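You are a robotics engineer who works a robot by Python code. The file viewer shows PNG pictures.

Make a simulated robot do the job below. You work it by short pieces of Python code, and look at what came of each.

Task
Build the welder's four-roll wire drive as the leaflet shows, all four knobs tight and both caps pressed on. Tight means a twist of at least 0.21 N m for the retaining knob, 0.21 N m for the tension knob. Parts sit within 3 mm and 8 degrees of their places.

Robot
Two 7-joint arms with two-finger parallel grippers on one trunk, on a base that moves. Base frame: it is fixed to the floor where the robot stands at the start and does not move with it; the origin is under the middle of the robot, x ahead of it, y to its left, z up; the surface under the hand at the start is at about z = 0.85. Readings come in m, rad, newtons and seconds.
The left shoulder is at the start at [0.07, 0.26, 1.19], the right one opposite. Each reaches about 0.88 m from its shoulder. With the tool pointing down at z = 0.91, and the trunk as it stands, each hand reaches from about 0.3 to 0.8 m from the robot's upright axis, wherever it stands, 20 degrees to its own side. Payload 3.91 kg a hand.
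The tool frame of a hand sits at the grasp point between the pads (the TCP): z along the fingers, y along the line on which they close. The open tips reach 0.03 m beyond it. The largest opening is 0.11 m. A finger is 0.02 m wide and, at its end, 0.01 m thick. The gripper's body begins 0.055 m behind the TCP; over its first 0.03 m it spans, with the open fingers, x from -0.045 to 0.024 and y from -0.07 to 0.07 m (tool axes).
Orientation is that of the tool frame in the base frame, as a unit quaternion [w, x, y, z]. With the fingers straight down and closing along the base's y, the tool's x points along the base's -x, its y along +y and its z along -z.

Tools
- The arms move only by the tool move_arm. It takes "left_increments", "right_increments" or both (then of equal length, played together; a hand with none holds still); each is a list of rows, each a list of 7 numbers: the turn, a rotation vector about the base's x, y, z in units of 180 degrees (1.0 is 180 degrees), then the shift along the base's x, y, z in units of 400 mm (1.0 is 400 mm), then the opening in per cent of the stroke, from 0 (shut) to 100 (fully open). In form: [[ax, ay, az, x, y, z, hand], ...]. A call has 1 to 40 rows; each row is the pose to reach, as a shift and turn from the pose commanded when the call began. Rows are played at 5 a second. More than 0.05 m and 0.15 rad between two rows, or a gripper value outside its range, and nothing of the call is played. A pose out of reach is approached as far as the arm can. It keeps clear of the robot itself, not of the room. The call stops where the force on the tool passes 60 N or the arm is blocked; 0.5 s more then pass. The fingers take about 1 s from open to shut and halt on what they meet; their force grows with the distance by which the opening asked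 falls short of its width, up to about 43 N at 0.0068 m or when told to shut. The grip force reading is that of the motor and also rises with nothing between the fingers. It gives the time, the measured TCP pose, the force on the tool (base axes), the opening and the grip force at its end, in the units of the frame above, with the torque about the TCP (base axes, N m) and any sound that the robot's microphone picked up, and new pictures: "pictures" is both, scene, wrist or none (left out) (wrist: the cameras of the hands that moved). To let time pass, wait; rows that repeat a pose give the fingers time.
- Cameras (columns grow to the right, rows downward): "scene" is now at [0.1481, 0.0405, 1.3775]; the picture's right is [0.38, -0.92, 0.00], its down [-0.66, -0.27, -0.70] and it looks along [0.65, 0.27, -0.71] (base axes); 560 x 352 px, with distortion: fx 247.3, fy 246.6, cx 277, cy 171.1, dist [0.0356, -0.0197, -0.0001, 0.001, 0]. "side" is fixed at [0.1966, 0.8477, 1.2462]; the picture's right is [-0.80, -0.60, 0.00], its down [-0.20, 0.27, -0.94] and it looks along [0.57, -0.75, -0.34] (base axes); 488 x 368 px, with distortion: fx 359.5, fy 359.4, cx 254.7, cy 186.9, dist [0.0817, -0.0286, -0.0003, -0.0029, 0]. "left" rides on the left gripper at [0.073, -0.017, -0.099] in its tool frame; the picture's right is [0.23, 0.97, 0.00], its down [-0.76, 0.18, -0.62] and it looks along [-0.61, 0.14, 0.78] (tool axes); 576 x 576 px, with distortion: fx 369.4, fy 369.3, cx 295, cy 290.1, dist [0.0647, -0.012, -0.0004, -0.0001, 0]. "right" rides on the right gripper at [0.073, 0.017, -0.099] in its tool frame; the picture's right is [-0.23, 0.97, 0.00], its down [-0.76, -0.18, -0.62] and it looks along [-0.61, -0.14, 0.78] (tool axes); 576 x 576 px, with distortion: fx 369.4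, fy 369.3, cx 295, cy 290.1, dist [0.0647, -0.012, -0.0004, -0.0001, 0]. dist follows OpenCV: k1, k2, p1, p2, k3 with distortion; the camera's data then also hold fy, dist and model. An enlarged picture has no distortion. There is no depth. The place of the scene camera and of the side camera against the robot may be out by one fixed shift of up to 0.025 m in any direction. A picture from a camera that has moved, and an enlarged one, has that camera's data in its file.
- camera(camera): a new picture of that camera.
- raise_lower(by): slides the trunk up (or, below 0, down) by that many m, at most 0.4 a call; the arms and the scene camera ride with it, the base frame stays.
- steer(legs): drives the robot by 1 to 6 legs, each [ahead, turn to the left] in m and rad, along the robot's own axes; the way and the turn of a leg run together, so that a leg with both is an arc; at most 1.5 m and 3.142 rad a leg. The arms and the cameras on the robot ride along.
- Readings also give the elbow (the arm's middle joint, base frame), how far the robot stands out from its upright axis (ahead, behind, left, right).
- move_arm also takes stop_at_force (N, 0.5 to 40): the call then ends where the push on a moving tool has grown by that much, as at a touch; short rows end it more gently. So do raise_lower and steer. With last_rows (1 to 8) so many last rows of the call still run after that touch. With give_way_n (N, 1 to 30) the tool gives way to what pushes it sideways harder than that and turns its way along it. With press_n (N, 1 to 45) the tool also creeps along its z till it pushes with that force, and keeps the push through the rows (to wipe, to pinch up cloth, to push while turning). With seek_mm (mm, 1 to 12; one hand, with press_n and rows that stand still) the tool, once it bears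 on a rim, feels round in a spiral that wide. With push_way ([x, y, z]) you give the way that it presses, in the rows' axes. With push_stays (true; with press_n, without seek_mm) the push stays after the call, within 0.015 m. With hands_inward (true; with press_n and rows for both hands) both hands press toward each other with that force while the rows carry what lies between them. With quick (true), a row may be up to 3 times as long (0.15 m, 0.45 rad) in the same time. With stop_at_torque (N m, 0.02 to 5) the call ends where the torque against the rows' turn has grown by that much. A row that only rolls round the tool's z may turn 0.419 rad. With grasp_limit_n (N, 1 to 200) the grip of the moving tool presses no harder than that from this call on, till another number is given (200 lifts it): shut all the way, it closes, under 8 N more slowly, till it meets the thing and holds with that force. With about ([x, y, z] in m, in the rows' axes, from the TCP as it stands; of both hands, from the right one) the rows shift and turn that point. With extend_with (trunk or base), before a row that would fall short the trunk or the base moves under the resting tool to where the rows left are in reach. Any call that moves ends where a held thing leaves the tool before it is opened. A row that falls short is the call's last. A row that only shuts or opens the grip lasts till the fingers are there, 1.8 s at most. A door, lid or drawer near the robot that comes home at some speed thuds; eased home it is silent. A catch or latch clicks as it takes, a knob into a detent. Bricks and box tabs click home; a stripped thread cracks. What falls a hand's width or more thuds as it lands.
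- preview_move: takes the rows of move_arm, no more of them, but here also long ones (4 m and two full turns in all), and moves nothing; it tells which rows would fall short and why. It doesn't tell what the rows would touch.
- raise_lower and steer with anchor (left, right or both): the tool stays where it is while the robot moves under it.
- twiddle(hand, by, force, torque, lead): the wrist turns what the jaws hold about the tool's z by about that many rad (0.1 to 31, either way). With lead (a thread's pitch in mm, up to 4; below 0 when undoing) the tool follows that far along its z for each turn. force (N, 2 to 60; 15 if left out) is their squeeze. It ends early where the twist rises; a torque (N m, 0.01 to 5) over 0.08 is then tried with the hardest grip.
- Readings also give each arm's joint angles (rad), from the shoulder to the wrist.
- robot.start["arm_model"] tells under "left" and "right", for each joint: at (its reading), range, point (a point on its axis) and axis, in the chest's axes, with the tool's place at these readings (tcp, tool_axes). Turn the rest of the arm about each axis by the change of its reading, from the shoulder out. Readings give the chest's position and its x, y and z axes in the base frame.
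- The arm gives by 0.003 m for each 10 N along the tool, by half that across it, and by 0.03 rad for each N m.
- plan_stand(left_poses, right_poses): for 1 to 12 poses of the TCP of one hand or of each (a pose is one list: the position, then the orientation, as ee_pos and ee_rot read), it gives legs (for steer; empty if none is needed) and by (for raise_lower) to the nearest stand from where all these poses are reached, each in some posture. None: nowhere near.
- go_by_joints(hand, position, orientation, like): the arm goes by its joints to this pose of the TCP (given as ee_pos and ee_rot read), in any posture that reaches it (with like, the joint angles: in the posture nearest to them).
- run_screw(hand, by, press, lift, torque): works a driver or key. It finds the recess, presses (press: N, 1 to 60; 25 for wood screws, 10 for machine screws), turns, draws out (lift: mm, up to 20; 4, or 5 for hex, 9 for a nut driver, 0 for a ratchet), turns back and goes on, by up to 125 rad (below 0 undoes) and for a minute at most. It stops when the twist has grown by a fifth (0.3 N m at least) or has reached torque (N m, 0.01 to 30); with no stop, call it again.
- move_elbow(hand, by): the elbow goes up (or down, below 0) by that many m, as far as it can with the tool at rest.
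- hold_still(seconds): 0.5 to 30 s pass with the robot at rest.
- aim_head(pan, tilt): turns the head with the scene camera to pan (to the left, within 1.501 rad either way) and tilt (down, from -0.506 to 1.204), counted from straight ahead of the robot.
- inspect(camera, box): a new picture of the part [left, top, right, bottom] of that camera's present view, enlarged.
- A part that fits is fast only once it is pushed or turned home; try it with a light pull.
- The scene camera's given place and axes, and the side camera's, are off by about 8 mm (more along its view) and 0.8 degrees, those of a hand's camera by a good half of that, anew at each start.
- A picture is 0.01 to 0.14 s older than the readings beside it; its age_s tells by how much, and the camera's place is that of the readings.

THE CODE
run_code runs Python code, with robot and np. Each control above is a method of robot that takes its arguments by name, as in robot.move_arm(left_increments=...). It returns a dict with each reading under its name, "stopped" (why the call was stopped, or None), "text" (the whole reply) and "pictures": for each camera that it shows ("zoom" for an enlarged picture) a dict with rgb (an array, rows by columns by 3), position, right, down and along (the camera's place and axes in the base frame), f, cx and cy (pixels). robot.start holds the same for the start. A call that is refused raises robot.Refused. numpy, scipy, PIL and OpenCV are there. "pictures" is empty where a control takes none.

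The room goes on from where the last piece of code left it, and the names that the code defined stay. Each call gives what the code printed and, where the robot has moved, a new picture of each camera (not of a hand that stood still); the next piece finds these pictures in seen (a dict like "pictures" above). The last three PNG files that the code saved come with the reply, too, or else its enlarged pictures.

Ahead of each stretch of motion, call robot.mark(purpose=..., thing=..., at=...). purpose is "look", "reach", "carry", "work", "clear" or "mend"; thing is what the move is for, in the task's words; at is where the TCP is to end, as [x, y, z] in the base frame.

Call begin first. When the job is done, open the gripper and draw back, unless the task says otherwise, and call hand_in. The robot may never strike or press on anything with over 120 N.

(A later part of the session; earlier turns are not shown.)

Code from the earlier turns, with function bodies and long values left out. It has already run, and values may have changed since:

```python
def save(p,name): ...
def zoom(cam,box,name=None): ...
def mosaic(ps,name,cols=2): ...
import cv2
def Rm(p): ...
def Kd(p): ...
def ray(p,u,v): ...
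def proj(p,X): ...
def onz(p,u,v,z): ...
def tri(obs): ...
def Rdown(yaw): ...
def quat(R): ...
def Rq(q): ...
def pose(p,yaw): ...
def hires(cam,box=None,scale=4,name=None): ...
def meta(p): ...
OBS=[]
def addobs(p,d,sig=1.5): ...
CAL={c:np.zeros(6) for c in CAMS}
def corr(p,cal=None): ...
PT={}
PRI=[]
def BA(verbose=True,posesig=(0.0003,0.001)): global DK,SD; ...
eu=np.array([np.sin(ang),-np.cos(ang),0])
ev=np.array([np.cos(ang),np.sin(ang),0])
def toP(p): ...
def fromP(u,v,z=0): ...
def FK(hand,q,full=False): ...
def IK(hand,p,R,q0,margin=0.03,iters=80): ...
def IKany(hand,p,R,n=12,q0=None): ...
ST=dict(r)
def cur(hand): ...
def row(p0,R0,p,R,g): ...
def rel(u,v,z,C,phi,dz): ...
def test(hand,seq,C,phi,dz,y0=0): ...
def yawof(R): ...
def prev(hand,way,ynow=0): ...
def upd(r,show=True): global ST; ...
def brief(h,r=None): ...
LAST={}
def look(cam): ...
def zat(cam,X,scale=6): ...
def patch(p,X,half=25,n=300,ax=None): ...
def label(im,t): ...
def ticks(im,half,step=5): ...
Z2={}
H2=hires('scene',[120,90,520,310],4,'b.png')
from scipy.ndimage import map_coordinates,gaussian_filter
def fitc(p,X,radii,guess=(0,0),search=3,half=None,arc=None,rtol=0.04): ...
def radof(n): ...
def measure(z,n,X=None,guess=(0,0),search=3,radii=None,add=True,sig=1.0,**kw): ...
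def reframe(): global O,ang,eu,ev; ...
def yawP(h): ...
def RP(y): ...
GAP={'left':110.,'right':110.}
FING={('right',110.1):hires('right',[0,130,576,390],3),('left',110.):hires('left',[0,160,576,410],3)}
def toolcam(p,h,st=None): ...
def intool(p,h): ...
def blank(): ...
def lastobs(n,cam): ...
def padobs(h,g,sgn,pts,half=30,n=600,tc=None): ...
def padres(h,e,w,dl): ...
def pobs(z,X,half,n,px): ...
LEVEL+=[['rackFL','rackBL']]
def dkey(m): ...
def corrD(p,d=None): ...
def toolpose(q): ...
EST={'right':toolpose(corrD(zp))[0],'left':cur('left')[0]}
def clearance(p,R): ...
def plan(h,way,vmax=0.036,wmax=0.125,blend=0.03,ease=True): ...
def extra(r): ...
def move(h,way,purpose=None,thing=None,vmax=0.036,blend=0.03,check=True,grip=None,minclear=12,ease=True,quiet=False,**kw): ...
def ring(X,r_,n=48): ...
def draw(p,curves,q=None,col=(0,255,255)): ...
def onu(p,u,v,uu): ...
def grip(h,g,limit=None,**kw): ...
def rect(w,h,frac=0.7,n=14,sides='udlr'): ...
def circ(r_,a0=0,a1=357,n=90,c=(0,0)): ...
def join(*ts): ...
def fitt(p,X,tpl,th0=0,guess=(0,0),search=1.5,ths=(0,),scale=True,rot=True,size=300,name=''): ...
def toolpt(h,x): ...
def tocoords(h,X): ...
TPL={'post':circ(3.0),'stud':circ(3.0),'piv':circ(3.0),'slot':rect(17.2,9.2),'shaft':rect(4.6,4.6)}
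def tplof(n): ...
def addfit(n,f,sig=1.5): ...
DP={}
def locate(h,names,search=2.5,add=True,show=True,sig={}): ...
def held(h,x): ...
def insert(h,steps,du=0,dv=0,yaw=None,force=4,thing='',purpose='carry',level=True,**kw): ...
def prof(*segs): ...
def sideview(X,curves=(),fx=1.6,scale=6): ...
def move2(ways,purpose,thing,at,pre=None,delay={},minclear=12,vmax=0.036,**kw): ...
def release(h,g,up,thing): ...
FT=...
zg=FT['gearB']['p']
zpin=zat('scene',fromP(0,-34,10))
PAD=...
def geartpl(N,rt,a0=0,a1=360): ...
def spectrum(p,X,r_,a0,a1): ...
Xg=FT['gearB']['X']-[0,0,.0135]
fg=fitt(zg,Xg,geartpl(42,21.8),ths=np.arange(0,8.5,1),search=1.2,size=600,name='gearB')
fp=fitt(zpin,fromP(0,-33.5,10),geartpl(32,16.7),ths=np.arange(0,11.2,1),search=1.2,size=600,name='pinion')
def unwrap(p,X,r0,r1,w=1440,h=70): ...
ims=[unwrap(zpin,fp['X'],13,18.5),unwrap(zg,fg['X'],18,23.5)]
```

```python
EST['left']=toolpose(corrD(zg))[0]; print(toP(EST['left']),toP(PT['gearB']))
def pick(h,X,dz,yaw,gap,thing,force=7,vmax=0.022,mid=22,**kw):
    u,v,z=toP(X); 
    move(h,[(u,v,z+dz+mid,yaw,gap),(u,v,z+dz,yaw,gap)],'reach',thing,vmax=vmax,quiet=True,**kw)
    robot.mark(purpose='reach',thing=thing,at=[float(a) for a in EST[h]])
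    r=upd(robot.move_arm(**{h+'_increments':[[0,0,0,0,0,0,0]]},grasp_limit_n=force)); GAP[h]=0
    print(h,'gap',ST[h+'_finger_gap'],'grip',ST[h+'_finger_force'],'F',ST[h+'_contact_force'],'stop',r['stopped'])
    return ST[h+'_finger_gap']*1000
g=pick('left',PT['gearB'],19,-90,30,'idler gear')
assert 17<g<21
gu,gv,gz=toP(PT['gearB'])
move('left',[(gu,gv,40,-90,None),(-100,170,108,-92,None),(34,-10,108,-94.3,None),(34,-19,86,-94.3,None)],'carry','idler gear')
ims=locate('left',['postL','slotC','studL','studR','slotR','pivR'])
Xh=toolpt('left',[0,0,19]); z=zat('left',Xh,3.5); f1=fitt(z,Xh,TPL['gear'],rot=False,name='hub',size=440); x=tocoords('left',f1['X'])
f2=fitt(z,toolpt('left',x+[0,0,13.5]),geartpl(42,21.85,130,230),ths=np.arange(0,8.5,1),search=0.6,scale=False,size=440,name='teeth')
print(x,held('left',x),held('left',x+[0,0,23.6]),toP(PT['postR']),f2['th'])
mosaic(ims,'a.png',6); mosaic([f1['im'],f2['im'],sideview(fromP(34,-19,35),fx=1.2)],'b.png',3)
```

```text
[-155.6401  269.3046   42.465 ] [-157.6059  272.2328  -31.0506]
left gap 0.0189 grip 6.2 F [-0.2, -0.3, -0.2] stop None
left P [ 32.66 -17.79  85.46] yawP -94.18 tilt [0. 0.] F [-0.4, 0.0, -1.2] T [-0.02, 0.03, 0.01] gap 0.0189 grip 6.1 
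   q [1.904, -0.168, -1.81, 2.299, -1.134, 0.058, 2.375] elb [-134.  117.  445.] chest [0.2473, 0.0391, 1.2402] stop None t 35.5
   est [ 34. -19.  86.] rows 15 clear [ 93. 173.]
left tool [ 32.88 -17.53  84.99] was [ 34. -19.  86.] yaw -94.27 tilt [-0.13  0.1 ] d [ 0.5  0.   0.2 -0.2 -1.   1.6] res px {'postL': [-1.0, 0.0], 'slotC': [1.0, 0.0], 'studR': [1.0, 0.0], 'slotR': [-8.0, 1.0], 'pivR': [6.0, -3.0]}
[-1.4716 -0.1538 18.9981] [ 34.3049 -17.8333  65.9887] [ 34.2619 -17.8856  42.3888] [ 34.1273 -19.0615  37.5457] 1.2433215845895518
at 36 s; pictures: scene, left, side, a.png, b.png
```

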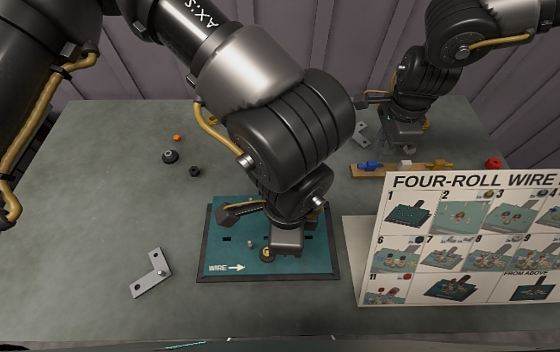

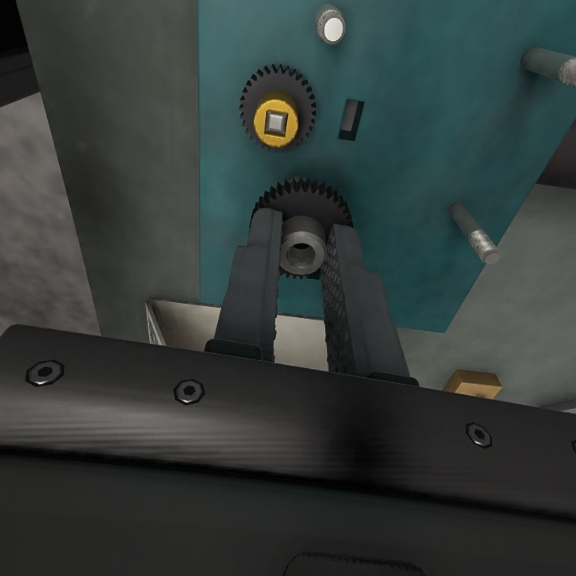

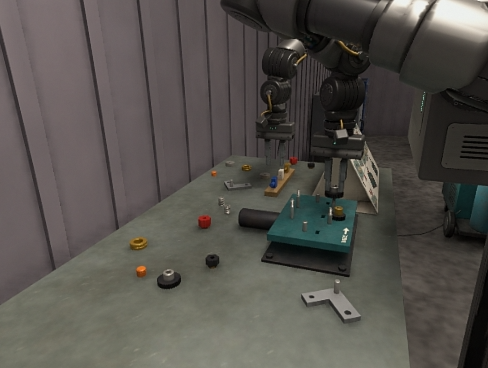

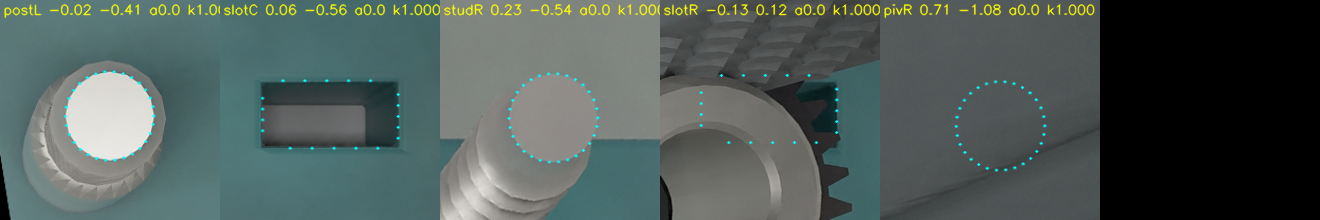

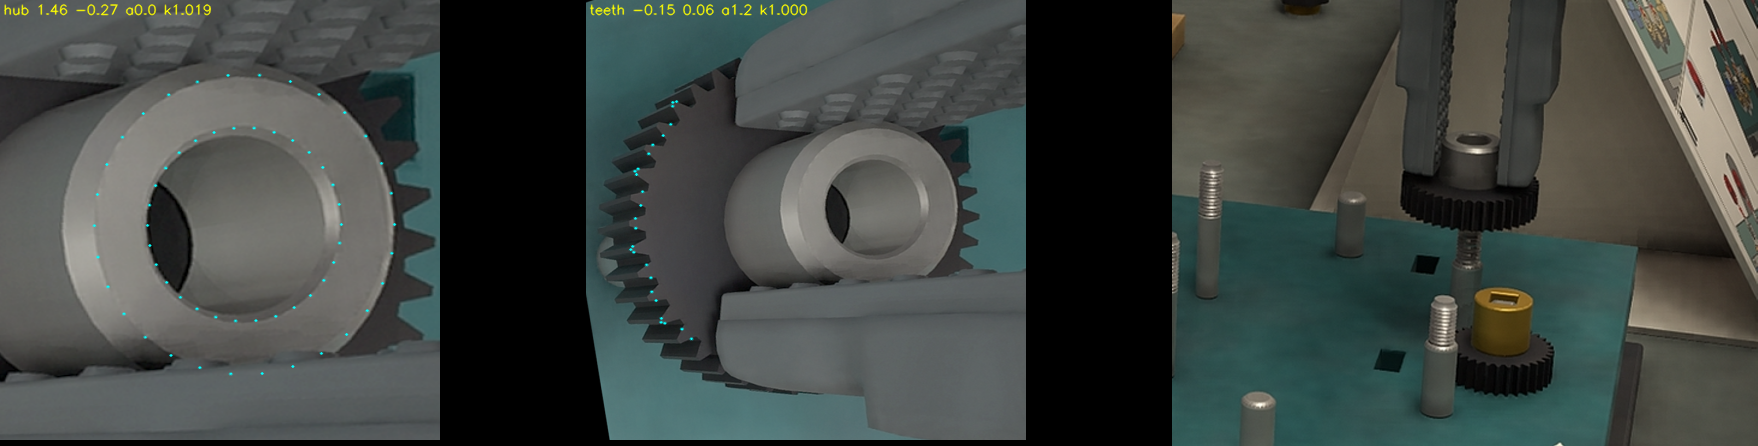

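```python
OBS[:]=[o for o in OBS if not(o[1]['cam']=='left' and o[0] in('slotR','pivR') and dkey(o[1])==dkey(LAST['left']))]
ims=locate('left',['postL','slotC','studR'],add=False)
def side_tri(h,f,tpl,search=2.5,**kw):
    """triangulate a held level feature: hand fit f and a fit in the side camera"""
    uvh=proj(corr(f['p']),f['X'])[0]; X0=fromP(*held(h,tocoords(h,f['X'])))
    look('side'); z=zat('side',X0); fs=fitt(z,X0,tpl,search=search,scale=False,name='side',**kw); uvs=proj(corr(z),fs['X'])[0]
    X,e=tri([(corrD(f['p']),*uvh),(corrD(z),*uvs)]); P,R=DP[h]; print('tri',toP(X).round(2),e,'in tool',(R.T@(X-P)*1000).round(2)); return X,fs
f1=fitt(z,toolpt('left',[-1.4,0,19]),join(circ(5.65),circ(8.75,120,240)),rot=False,scale=False,name='hub',size=400)
X,fs=side_tri('left',f1,join(circ(5.65),circ(8.75)),rot=False,size=400)
zq=zat('left',fromP(0,-34,10),4); fp2=fitt(zq,fromP(0,-34,10),geartpl(32,16.75),ths=np.arange(2,7,1),search=1.2,size=400,name='pinion'); 
print('pinion',toP(onz(corrD(zq),*proj(corr(zq),fp2['X'])[0],fp2['X'][2])),fp2['th'])
mosaic([f1['im'],fs['im'],fp2['im']],'a.png',3)
```

```text
left tool [ 32.87 -17.58  85.02] was [ 32.88 -17.53  84.99] yaw -94.28 tilt [-0.09  0.09] d [ 0.4 -0.   0.1  0.1 -1.2  1.1] res px {'postL': [-1.0, 0.0], 'slotC': [1.0, 0.0], 'studR': [1.0, -0.0]}
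tri [ 34.24 -17.88  65.93] [np.float64(0.1), np.float64(0.1)] in tool [-1.41 -0.16 19.09]
pinion [ -0.2541 -33.9666  10.    ] 4.086561375785308
at 36 s; pictures: a.png
```

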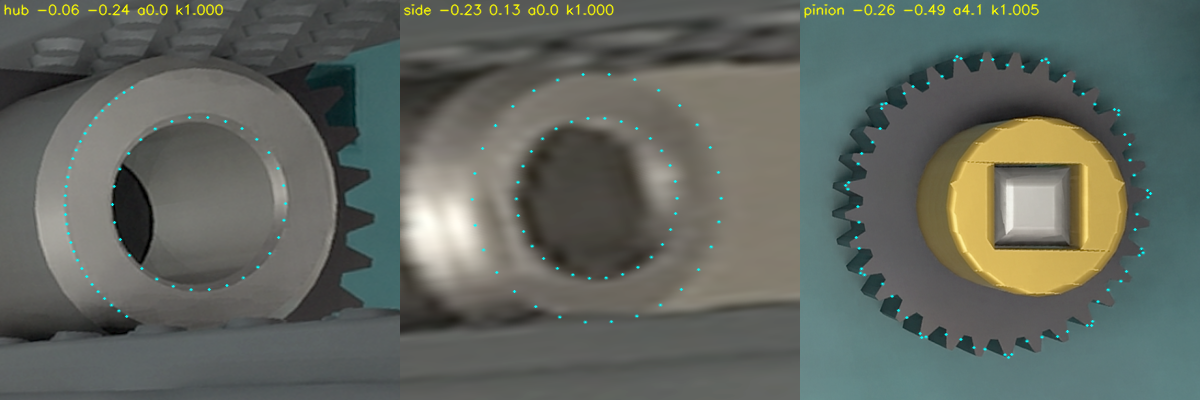

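```python
insert('left',prof((1,1),(8,2.3),(30,4.4),(34,1.3),(40,3),(44,1)),du=-0.1,dv=-1.18,yaw=-95.2,thing='idler gear')
look('left'); mosaic([sideview(fromP(20,-19,15)),zat('left',fromP(17,-26,10),4)],'a.png')
```

```text
left P [ 32.31 -19.15  42.96] yawP -95.49 tilt [-0.02  0.16] F [-0.2, 0.0, 0.0] T [-0.04, 0.01, 0.01] gap 0.0185 grip 8.5 
   q [1.803, -0.197, -1.897, 2.264, -1.136, -0.049, 2.325] elb [-123.  125.  408.] chest [0.247, 0.0393, 1.2402] stop stopped in row 18 (left hand): the force on the tool changed by as much as was asked; the commanded pose now lies on the row's line, as far along as the tool got t 40.1
   est [ 32.77 -18.76  42.96]
   >> ["stopped in row 18 (left hand): the force on the tool changed by as much as was asked; the commanded pose now lies on the row's line, as far along as the tool got"]
at 40 s; pictures: scene, left, side, a.png
```

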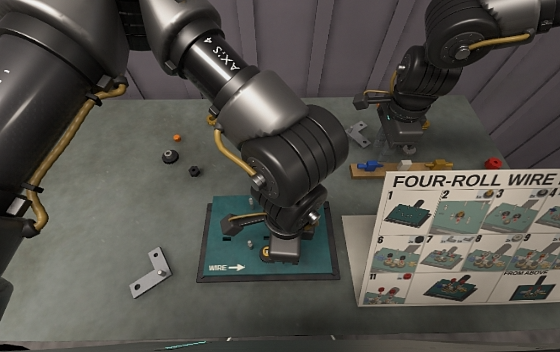

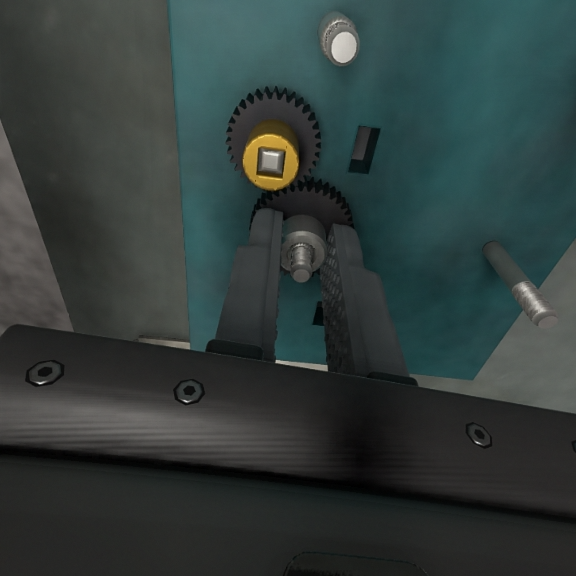

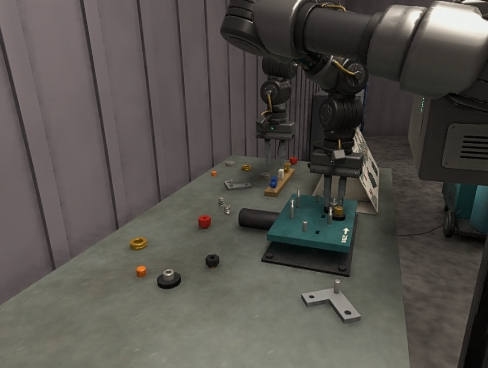

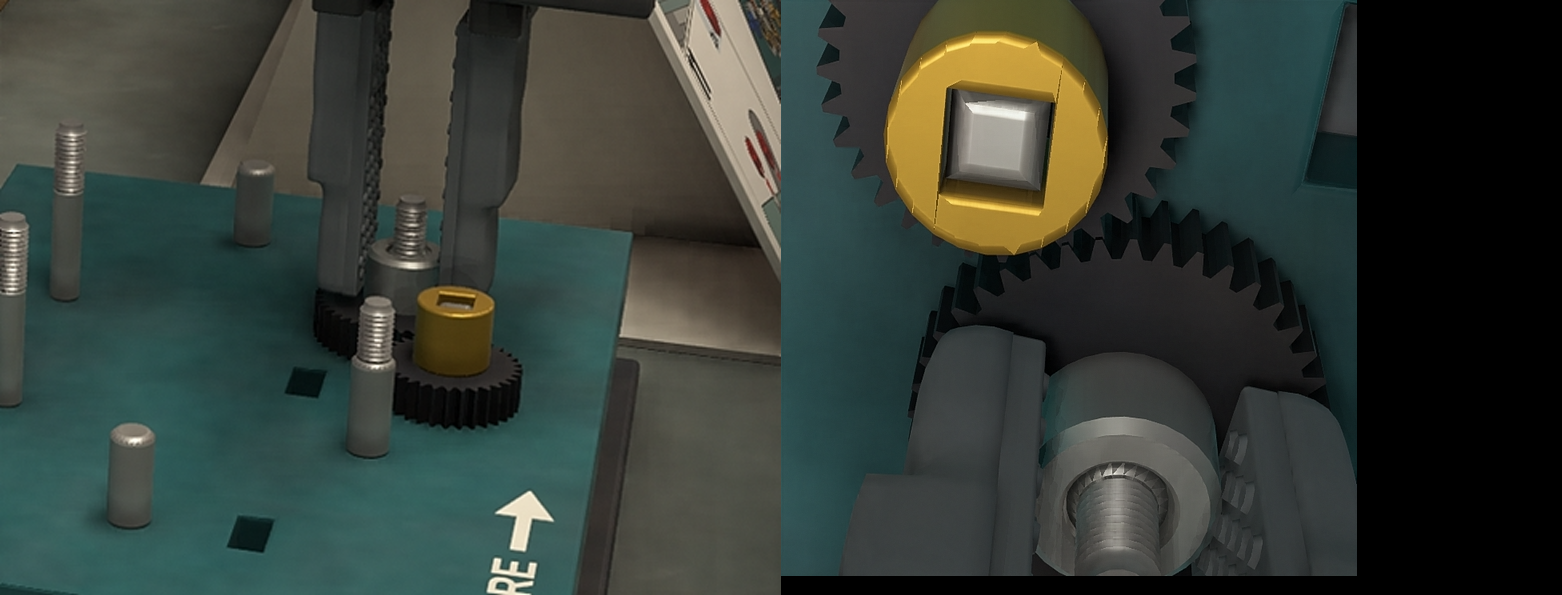

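```python
def letgo(h,g,thing):
    robot.mark(purpose='clear',thing=thing,at=[float(a) for a in EST[h]])
    r=upd(robot.move_arm(**{h+'_increments':[[0,0,0,0,0,0,g/1.1]]})); GAP[h]=g; print(h,'open',ST[h+'_finger_gap'],ST[h+'_contact_force'],r['stopped'])
def here(h): return toP(EST[h])
letgo('left',28,'idler gear'); u,v,z=here('left'); gu,gv,gz=toP(PT['gearA'])
move('left',[(u,v,100,-95,None),(-120,130,100,-92,32),(gu,gv,gz+66,-90,32)],'reach','idler gear')
ims=locate('left',['gearA','cap1','blk1','gearB'][:1],add=False) if False else None
look('left'); TPL['cap']=circ(7.0)
FT={n:fitt(zat('left',PT[n],4),PT[n],tplof(n),search=3,rot=False,name=n,size=330) for n in('gearA','cap1')}
zg=FT['gearA']['p']; fg=fitt(zg,FT['gearA']['X']-[0,0,.0135],geartpl(42,21.85),ths=np.arange(0,8.5,1),search=1.2,size=330,name='teeth')
look('scene'); zpin=zat('scene',fromP(0,-34,10)); fp=fitt(zpin,fromP(0,-33.5,10),geartpl(32,16.75),ths=np.arange(2,7,1),search=1.2,size=330,name='pinion')
print(fg['th'],fp['th'],tocoords('left',FT['gearA']['X']),tocoords('left',fg['X']))
mosaic([f['im'] for f in FT.values()]+[fg['im'],fp['im']],'a.png',4)
```

```text
left open 0.0285 [0.6, 0.9, -0.1] None
left P [-272.19  251.14   33.56] yawP -89.76 tilt [-0.2  -0.28] F [0.0, 0.4, 0.2] T [0.01, 0.0, 0.0] gap 0.0322 grip 0.0 
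   q [1.801, 0.614, -2.138, 1.649, -1.122, 0.154, 1.03] elb [-424.   90.  396.] chest [0.2465, 0.0396, 1.241] stop None t 44.3
   est [-271.27  249.26   34.77] rows 16 clear [ 95. 196.]
6.833244103501659 4.299966919021365 [-0.5484 -1.1833 66.6086] [-0.3085 -1.2269 80.1078]
at 44 s; pictures: scene, left, side, a.png
```

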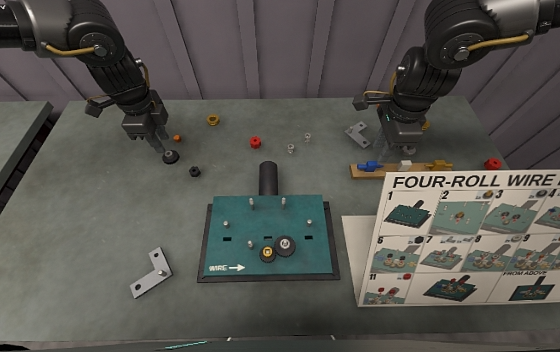

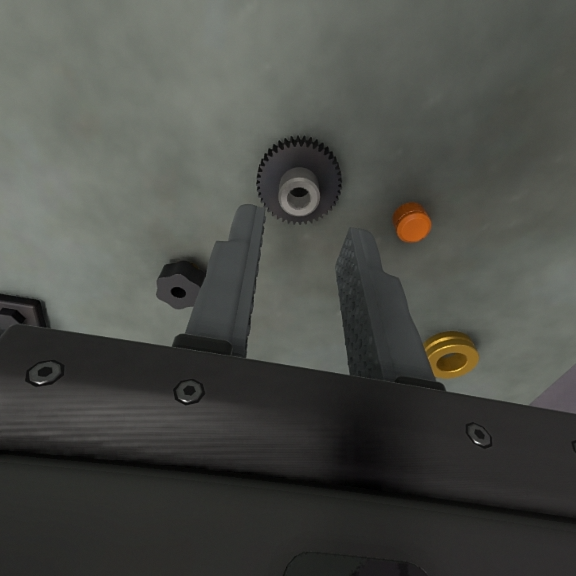

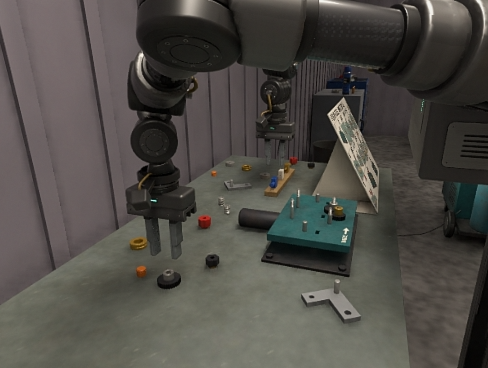

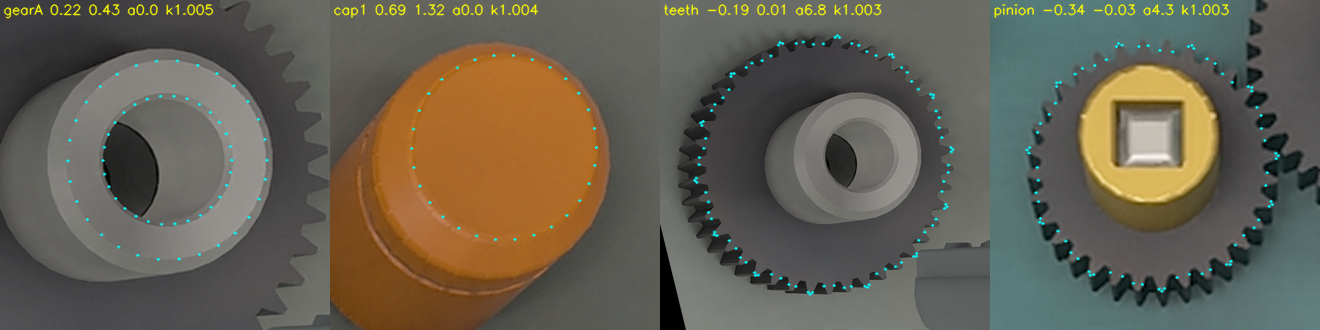

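```python
def sync(h,n,f):
    P,R=toolpose(corr(LAST[h])); EST[h]=PT[n]-(f['X']-P); print('sync',toP(EST[h]).round(2))
for n,f in FT.items(): addfit(n,f,2)
sync('left','gearA',FT['gearA'])
g=pick('left',PT['gearA'],19,-90,29,'idler gear'); assert 17<g<21
move('left',[(gu,gv,35,-90,None),(-150,110,104,-88,None),(-42,-12,104,-86.3,None),(-34,-19,86,-86.3,None)],'carry','idler gear')
ims=locate('left',['slotL','pivL','studL'],sig={'pivL':4})
Xh=toolpt('left',[0,0,19]); z=zat('left',Xh,3.5); f1=fitt(z,Xh,join(circ(5.65),circ(8.75,120,240)),rot=False,scale=False,search=2,name='hub',size=330); x=tocoords('left',f1['X'])
f2=fitt(z,toolpt('left',x+[0,0,13.5]),geartpl(42,21.85,130,230),ths=np.arange(0,8.5,1),search=0.6,scale=False,size=330,name='teeth')
X,fs=side_tri('left',f1,join(circ(5.65),circ(8.75)),rot=False,size=330)
print(x,held('left',x),held('left',x+[0,0,23.6]),toP(PT['postL']),f2['th'],yawof(DP['left'][1])-yawof(toolpose(corr(z))[1]))
mosaic(ims+[f1['im'],f2['im'],fs['im']],'a.png',3)
```

```text
sync [-272.05  250.18   35.38]
left gap 0.0185 grip 6.8 F [0.0, -0.6, -1.1] stop None
left P [-34.42 -20.27  85.96] yawP -86.29 tilt [0. 0.] F [-0.4, -0.1, -1.0] T [-0.03, -0.01, 0.03] gap 0.0185 grip 6.3 
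   q [1.911, -0.026, -1.848, 2.494, -1.129, -0.014, 2.546] elb [-186.  126.  453.] chest [0.2474, 0.0375, 1.2394] stop None t 50.2
   est [-34. -19.  86.] rows 14 clear [164. 196.]
left tool [-33.63 -19.65  85.55] was [-34. -19.  86.] yaw -86.31 tilt [ 0.05 -0.13] d [ 0.  -0.2 -0.6 -0.6  0.4 -2.1] res px {'slotL': [2.0, -1.0], 'pivL': [-1.0, -0.0], 'studL': [-1.0, 1.0]}
tri [-35.28 -20.07  67.96] [np.float64(0.1), np.float64(0.1)] in tool [ 1.72 -0.32 17.59]
[ 0.8613 -0.2125 18.9973] [-34.4275 -19.8996  66.5546] [-34.3723 -19.8792  42.9547] [-34.0074 -19.0259  37.4842] 2.853576719864174 -0.10941662119186901
at 50 s; pictures: scene, left, side, a.png
```

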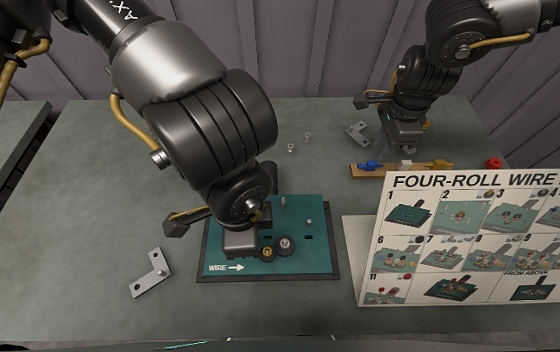

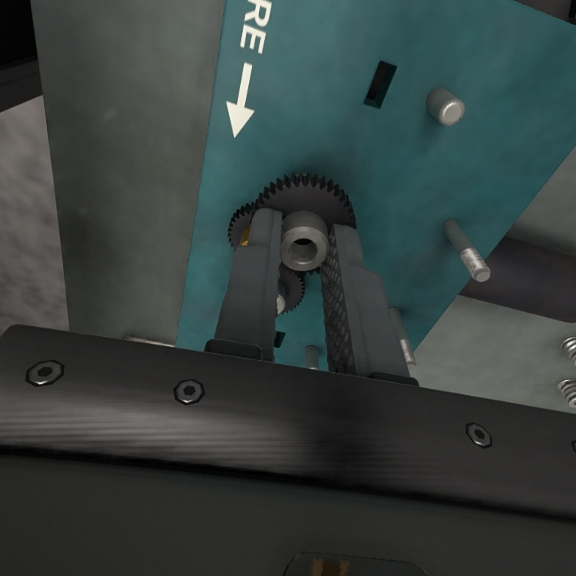

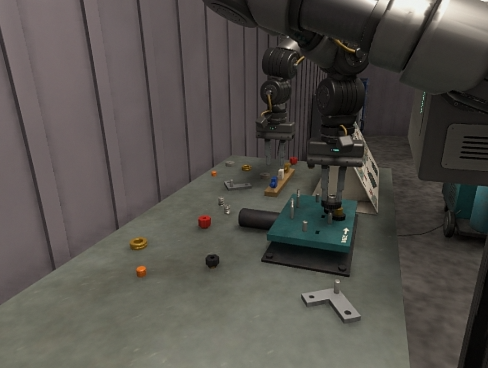

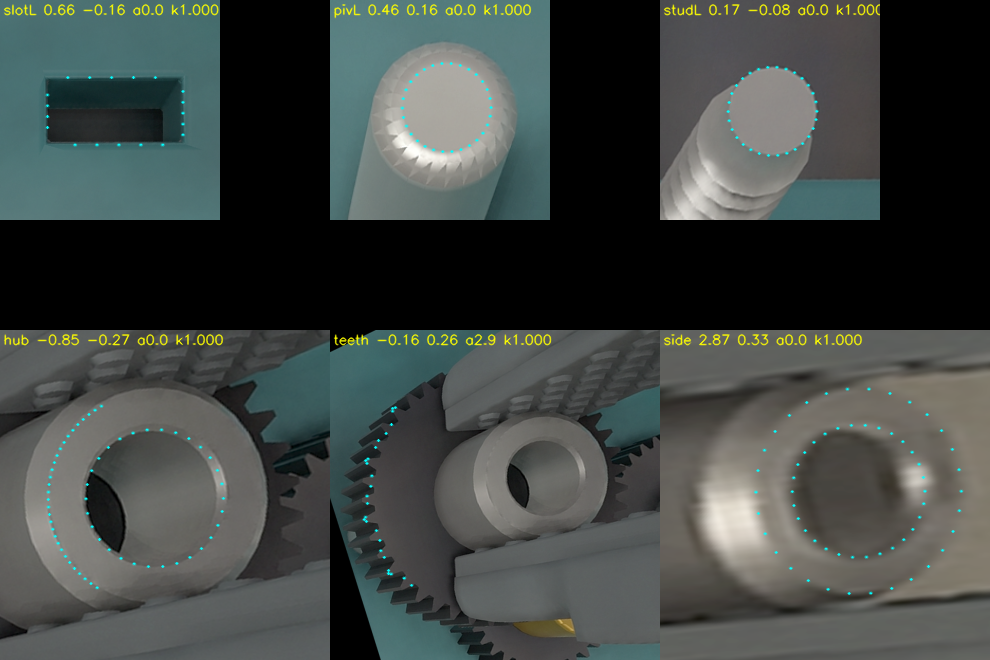

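```python
insert('left',prof((1,1),(9,2.6),(31,4.4),(35.5,1.5),(41.5,3),(46,1)),du=0.9,dv=0.95,yaw=-87.1,thing='idler gear')
look('left'); mosaic([sideview(fromP(-20,-19,15))],'a.png',1)
```

```text
left P [-32.55 -18.79  41.26] yawP -86.70 tilt [-0.32 -0.06] F [-0.9, 0.8, 0.5] T [-0.01, 0.04, 0.0] gap 0.0186 grip 4.4 
   q [1.792, -0.052, -1.937, 2.447, -1.155, -0.14, 2.494] elb [-176.  140.  408.] chest [0.247, 0.0382, 1.2386] stop stopped in row 18 (left hand): the force on the tool changed by as much as was asked; the commanded pose now lies on the row's line, as far along as the tool got t 54.4
   est [-32.73 -18.7   41.26]
   >> ["stopped in row 18 (left hand): the force on the tool changed by as much as was asked; the commanded pose now lies on the row's line, as far along as the tool got"]
at 54 s; pictures: scene, left, side, a.png
```

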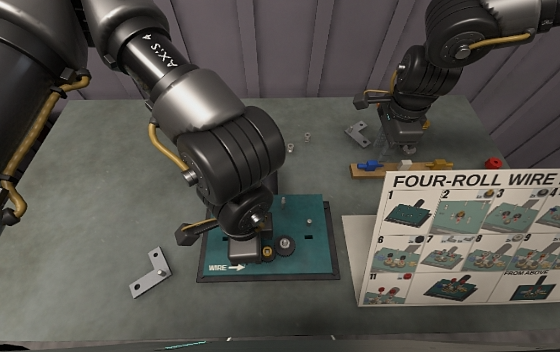

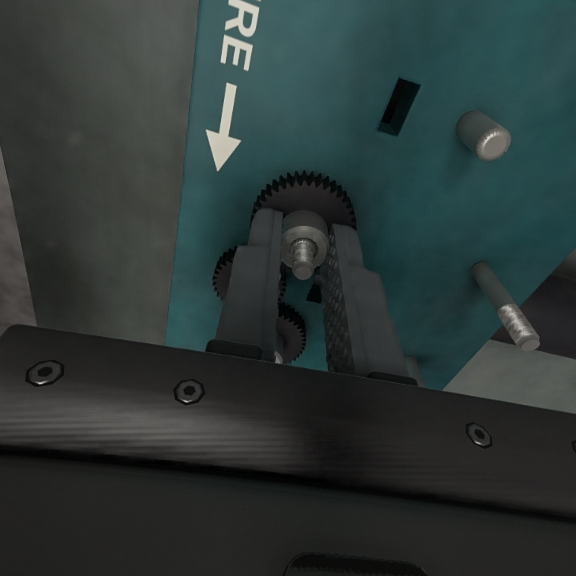

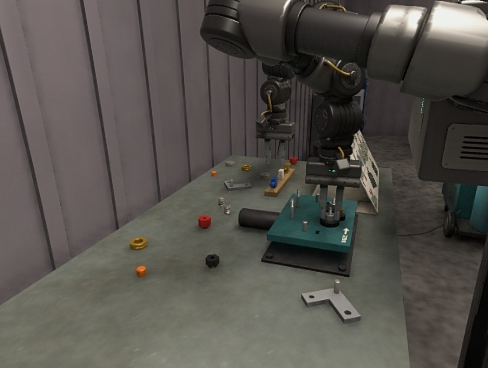

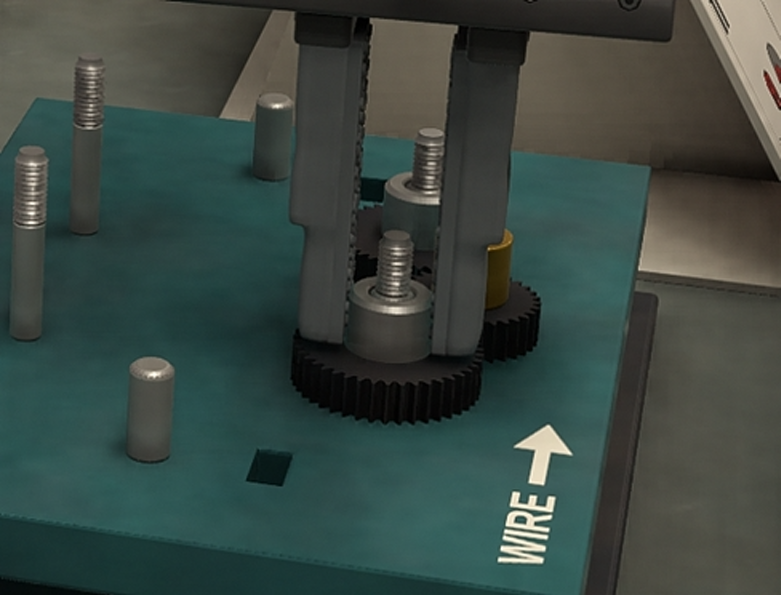

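```python
letgo('left',28,'idler gear'); u,v,z=here('left'); ru,rv,rz=toP(PT['roll1'])
move('left',[(u,v,96,-87,None),(-110,130,100,-90,40),(ru,rv,rz+68,-90,50)],'reach','drive roll')
look('right');look('scene');look('side')
zb=zat('right',PT['blue']+[0,0,-0.008],3.5)
ims=[ticks(patch(zb,fromP(265,189,-5),35,560),35),ticks(patch(zat('scene',fromP(265,189,-5)),fromP(265,189,-5),35,560),35),ticks(patch(zat('scene',fromP(435,189,-5)),fromP(435,189,-5),35,560),35)]
mosaic(ims,'a.png',3)
save(hires('side',[258,160,305,198],6),'b.png')
```

```text
left open 0.0284 [-0.9, 0.2, 0.1] None
left P [-169.15  386.16   28.16] yawP -90.26 tilt [0.16 0.03] F [-1.1, -0.3, -0.6] T [-0.01, 0.01, -0.03] gap 0.0487 grip 0.0 
   q [1.67, 0.056, -2.334, 0.728, -1.089, 0.611, 0.792] elb [-224.  149.  350.] chest [0.2475, 0.0387, 1.2402] stop None t 58.5
   est [-169.89  386.95   27.6 ] rows 16 clear [162.  58.]
at 59 s; pictures: scene, left, side, a.png, b.png
```

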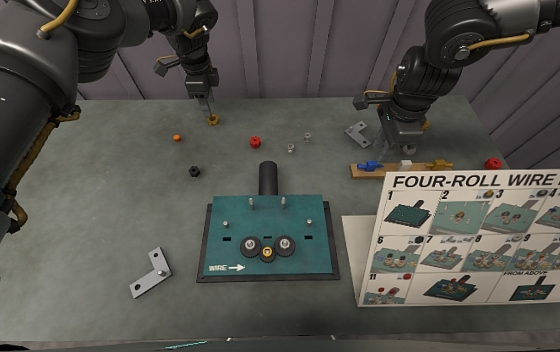

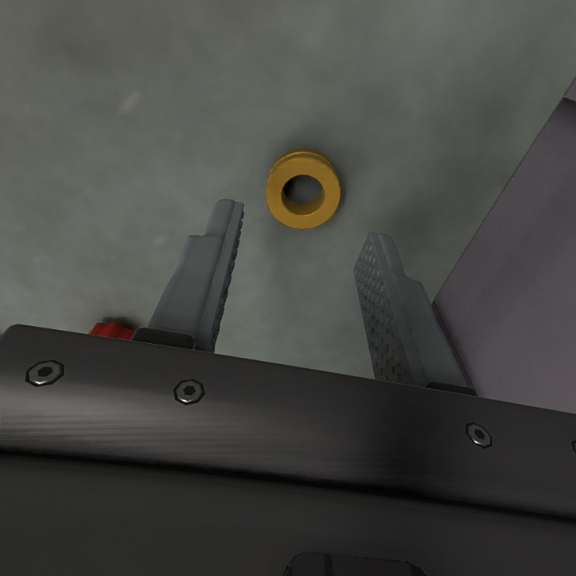

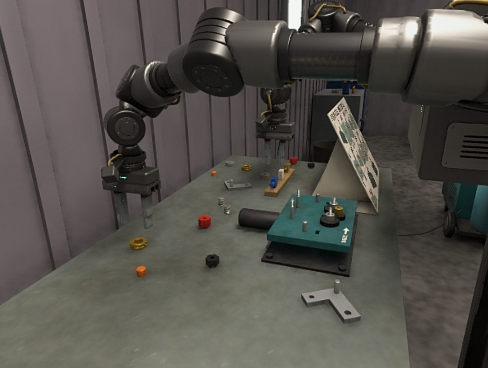

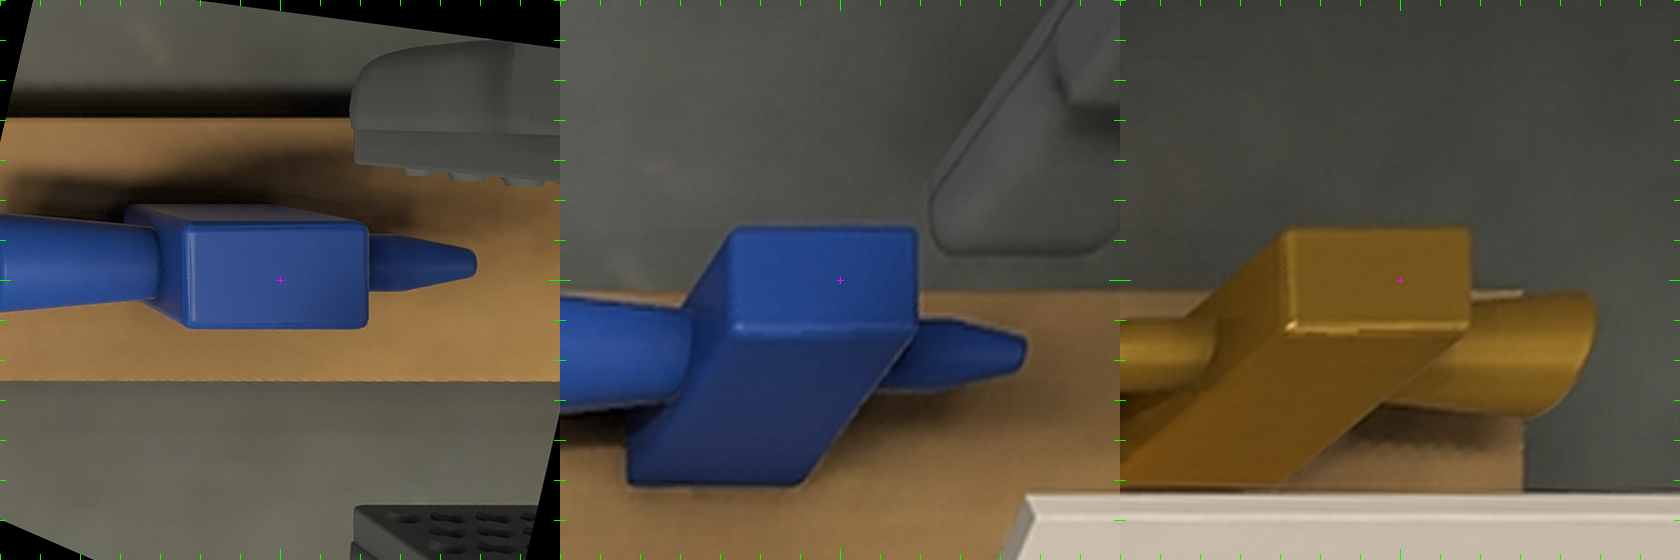

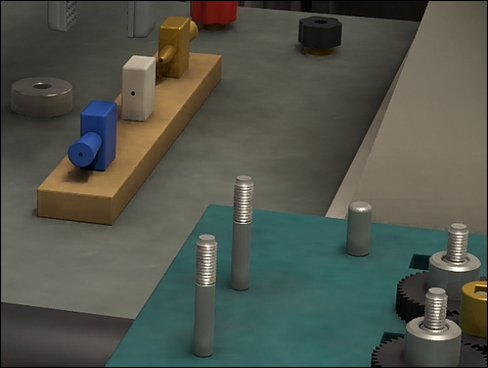

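```python
TPL.update(blue=rect(22.4,13.0),white=rect(22.4,13.0),brass=rect(22.4,13.0))
PT['blue']=fromP(264,189.5,-5.5); PT['white']=fromP(349,189.5,-5.5); PT['brass']=fromP(434,189.5,-5.5)
fs=[]
for n,z in(('blue',zb),('blue',zat('scene',PT['blue'])),('blue',Z2['right','blue']),('white',Z2['right','white']),('white',H2),('brass',zat('scene',PT['brass']))):
    f=fitt(z,PT[n],TPL[n],search=3,name=n,size=300); fs.append(f); addfit(n,f,2.5)
LEVEL.append(['blue','white','brass'])
fr=[fitt(zat('right',PT[n],4),PT[n],circ(r_),search=3,rot=False,name=n) for n,r_ in(('a2b',5.65),('brg2',5.5))]
for n,f in zip(('a2b','brg2'),fr): addfit(n,f,3)
BA(posesig=(0.0008,0.001),verbose=True); reframe()
for n in('blue','white','brass','rackFL','mouth','roll2','blk2','red2','brg1','brg2','cap2'): print(n,toP(PT[n]).round(2))
print(toP(toolpose(corrD(zb))[0]),here('right'))
mosaic([f['im'] for f in fs+fr],'a.png',4)
```

```text
scene [ 2.7 -0.5 -2.4  1.6 -5.7 -8.5] +- [2.8 2.9 3.4 1.3 1.4 1.1]
side [-1.5 -1.3 -8.8  2.5 -3.7 -4.2] +- [2.7 3.8 2.9 1.3 1.6 1.6]
left [-2.5 -1.9 -2.6  7.6  1.5  7.9] +- [0.3 0.3 0.3 1.6 1.6 1.2]
right [ 6.2  4.9  6.3  4.8 -4.8 -3.6] +- [0.3 0.3 0.3 1.9 1.5 1.2]
shift [-1.6752 19.0312  5.5375] rms 0.6961842896624507
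outliers []
O [0.5252 0.1638 0.9051] ang 18.53142815618442 [0.2949 0.3001 0.493 ]
blue [264.98 189.62  -8.05]
white [350.54 189.98  -8.04]
brass [433.81 189.81  -5.52]
rackFL [220.37 170.52 -39.48]
mouth [231.35 190.1  -21.81]
roll2 [462.56 354.72 -40.4 ]
blk2 [555.58 119.45 -36.66]
red2 [591.92 200.2  -28.59]
brg1 [498.18 436.26 -40.55]
brg2 [391.38 258.8  -40.55]
cap2 [358.34 443.69 -40.86]
[266.0937 189.6304  64.0698] [265.2082 189.3273  64.1064]
at 59 s; pictures: a.png
```

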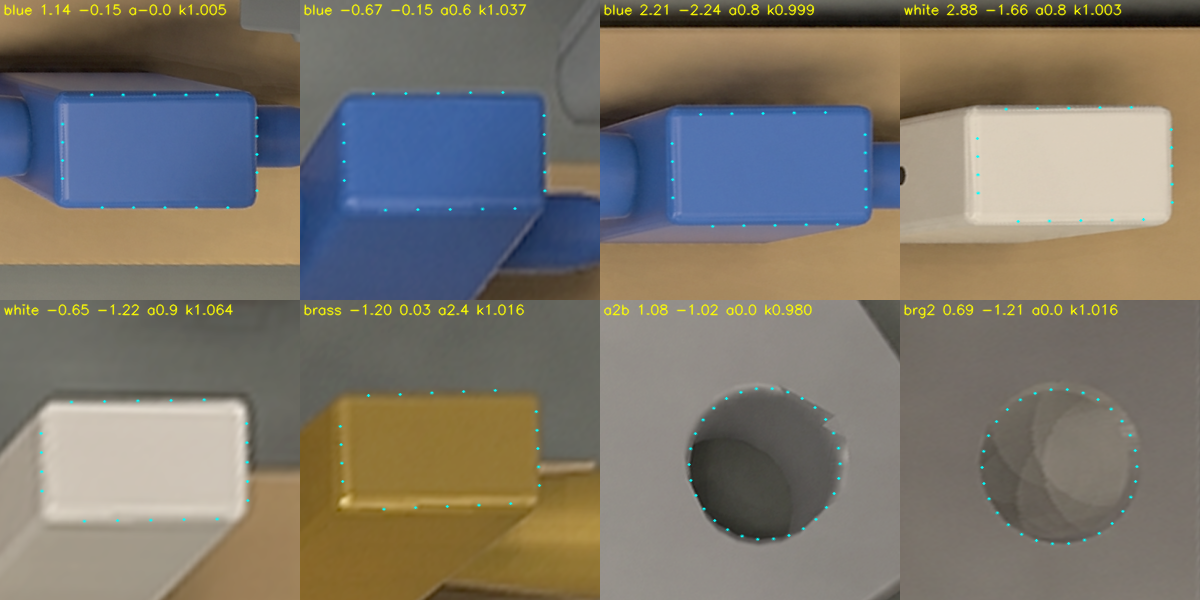

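```python
EST['right']=toolpose(corrD(zb))[0]; PT['blue']=fromP(264.6,189.6,-7.7)
g=pick('right',PT['blue'],15,-90,24,'blue inlet guide',force=10); assert 11<g<15
u,v,z=here('right')
move('right',[(u,v,z+22,-90,None)],'carry','blue inlet guide',vmax=0.012,quiet=True,ease=False)
print(ST['right_contact_force'],ST['right_finger_gap'])
move('right',[(u-10,v,70,-90,None),(140,150,122,-90,None),(-75,5,122,-90,None),(-85,0,68,-90,None)],'carry','blue inlet guide')
look('right'); look('side')
mosaic([sideview(fromP(-85,0,25),fx=1.55),zat('right',toolpt('right',[0,0,30]),3)],'a.png')
```

```text
right gap 0.0131 grip 12.2 F [-0.2, -0.4, 0.3] stop None
[0.4, 0.6, 0.0] 0.0131
right P [-84.78   0.65  67.84] yawP -89.98 tilt [-0.2  -0.28] F [0.9, 0.3, -0.9] T [-0.02, -0.05, -0.03] gap 0.0131 grip 11.7 
   q [1.805, -0.412, -1.798, 1.84, -1.21, 0.122, -0.902] elb [115.  94. 412.] chest [0.2472, 0.0391, 1.2467] stop None t 65.8
   est [-85.  -0.  68.] rows 16 clear [ 40. 254.]
at 66 s; pictures: scene, right, side, a.png
```

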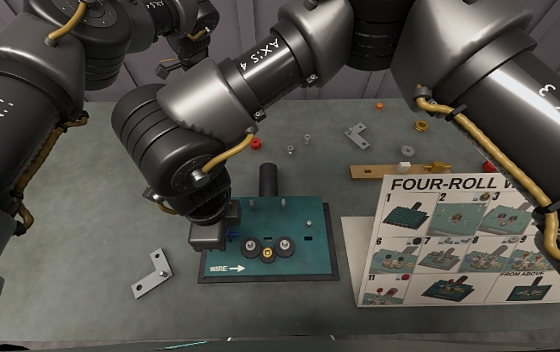

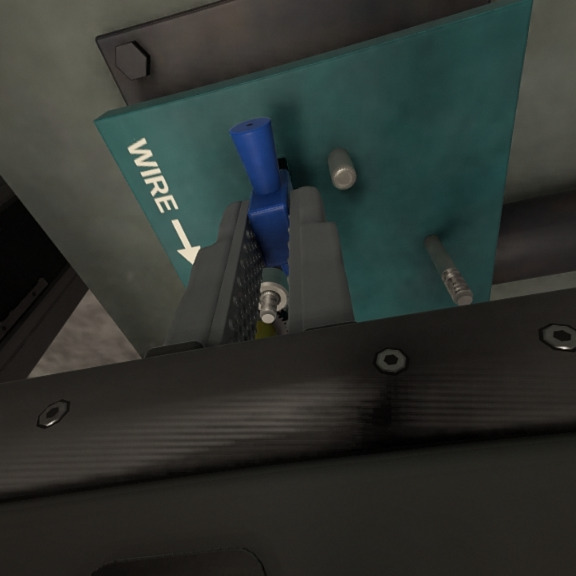

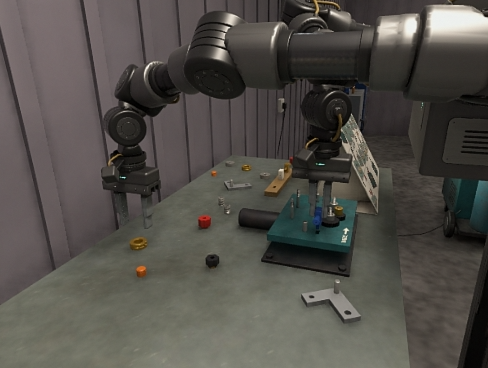

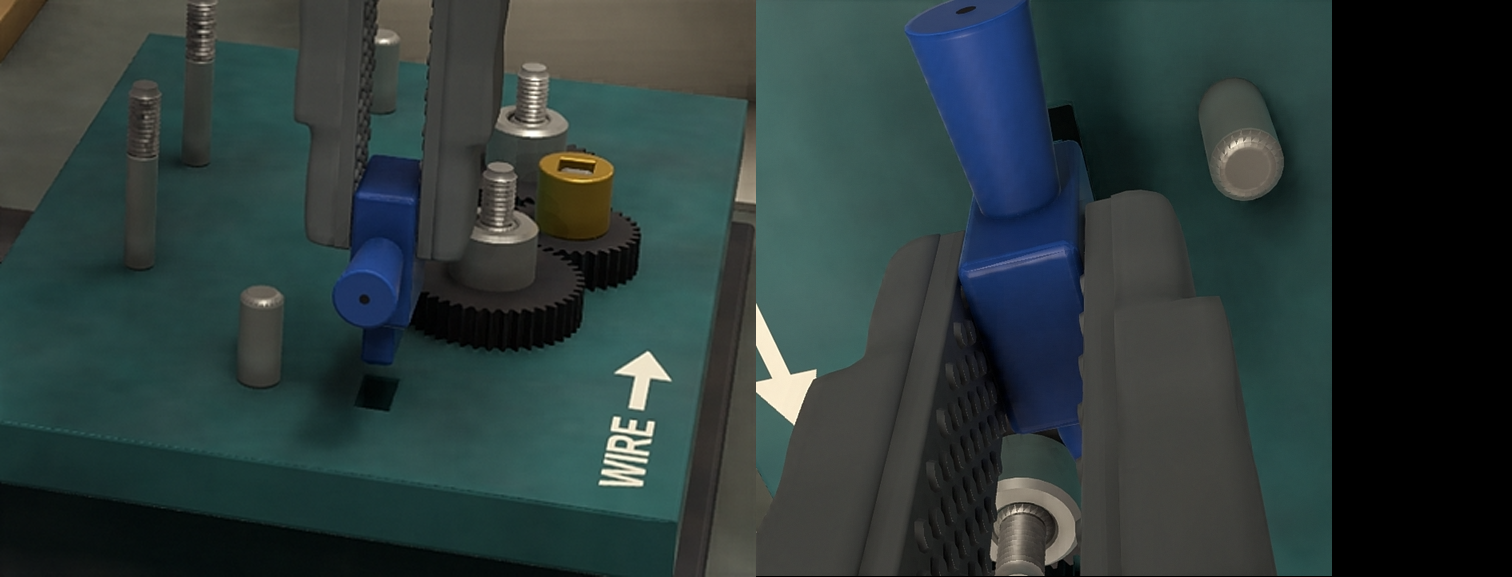

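```python
zs_=zat('side',fromP(-85,0,25)); zr_=zat('right',toolpt('right',[0,0,30]),3)
ims=locate('right',['pivL','studL','postL'],sig={'pivL':3})
def boxlines(P,R,c,s):
    x,y,z=[np.array([-1,1])*a/2+b for a,b in zip(s,c)]; L=[]
    for k in z: L.append([[x[0],y[0],k],[x[1],y[0],k],[x[1],y[1],k],[x[0],y[1],k],[x[0],y[0],k]])
    for a in x:
        for b in y: L.append([[a,b,z[0]],[a,b,z[1]]])
    return [P+np.array(l)@R.T/1000 for l in L]
X,e=tri([(corrD(zr_),965-756,10),(corrD(zs_),364/1.55,299/1.55)]); P,R=DP['right']; print('mouth',toP(X),e,R.T@(X-P)*1000)
f=fitt(zr_,toolpt('right',[0,0,15]),rect(23.2,13.2,frac=0.5,sides='lr'),search=2,scale=False,name='top'); print(tocoords('right',f['X']))
cs=boxlines(P,R,(0,0,31),(24,14,32))+boxlines(P,R,(0,0,52),(16,8,10))
mosaic(ims+[f['im']],'a.png',4)
mosaic([cv2.resize(draw(zs_,cs,corrD(zs_)),None,fx=2,fy=2,interpolation=cv2.INTER_CUBIC)[150:,250:750],draw(zr_,cs,corrD(zr_))],'b.png')
```

```text
right tool [-85.13  -1.06  68.68] was [-85.  -0.  68.] yaw -90.02 tilt [ 0.13 -0.25] d [-1.7 -0.9 -0.5  0.3  0.   2.2] res px {'pivL': [-1.0, 2.0], 'studL': [1.0, -2.0], 'postL': [-0.0, 1.0]}
mouth [-119.1273   -0.8126   39.2259] [np.float64(0.0), np.float64(0.0)] [34.1298  0.1646 29.3078]
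[-0.0217 -1.5023 14.9946]
at 66 s; pictures: a.png, b.png
```

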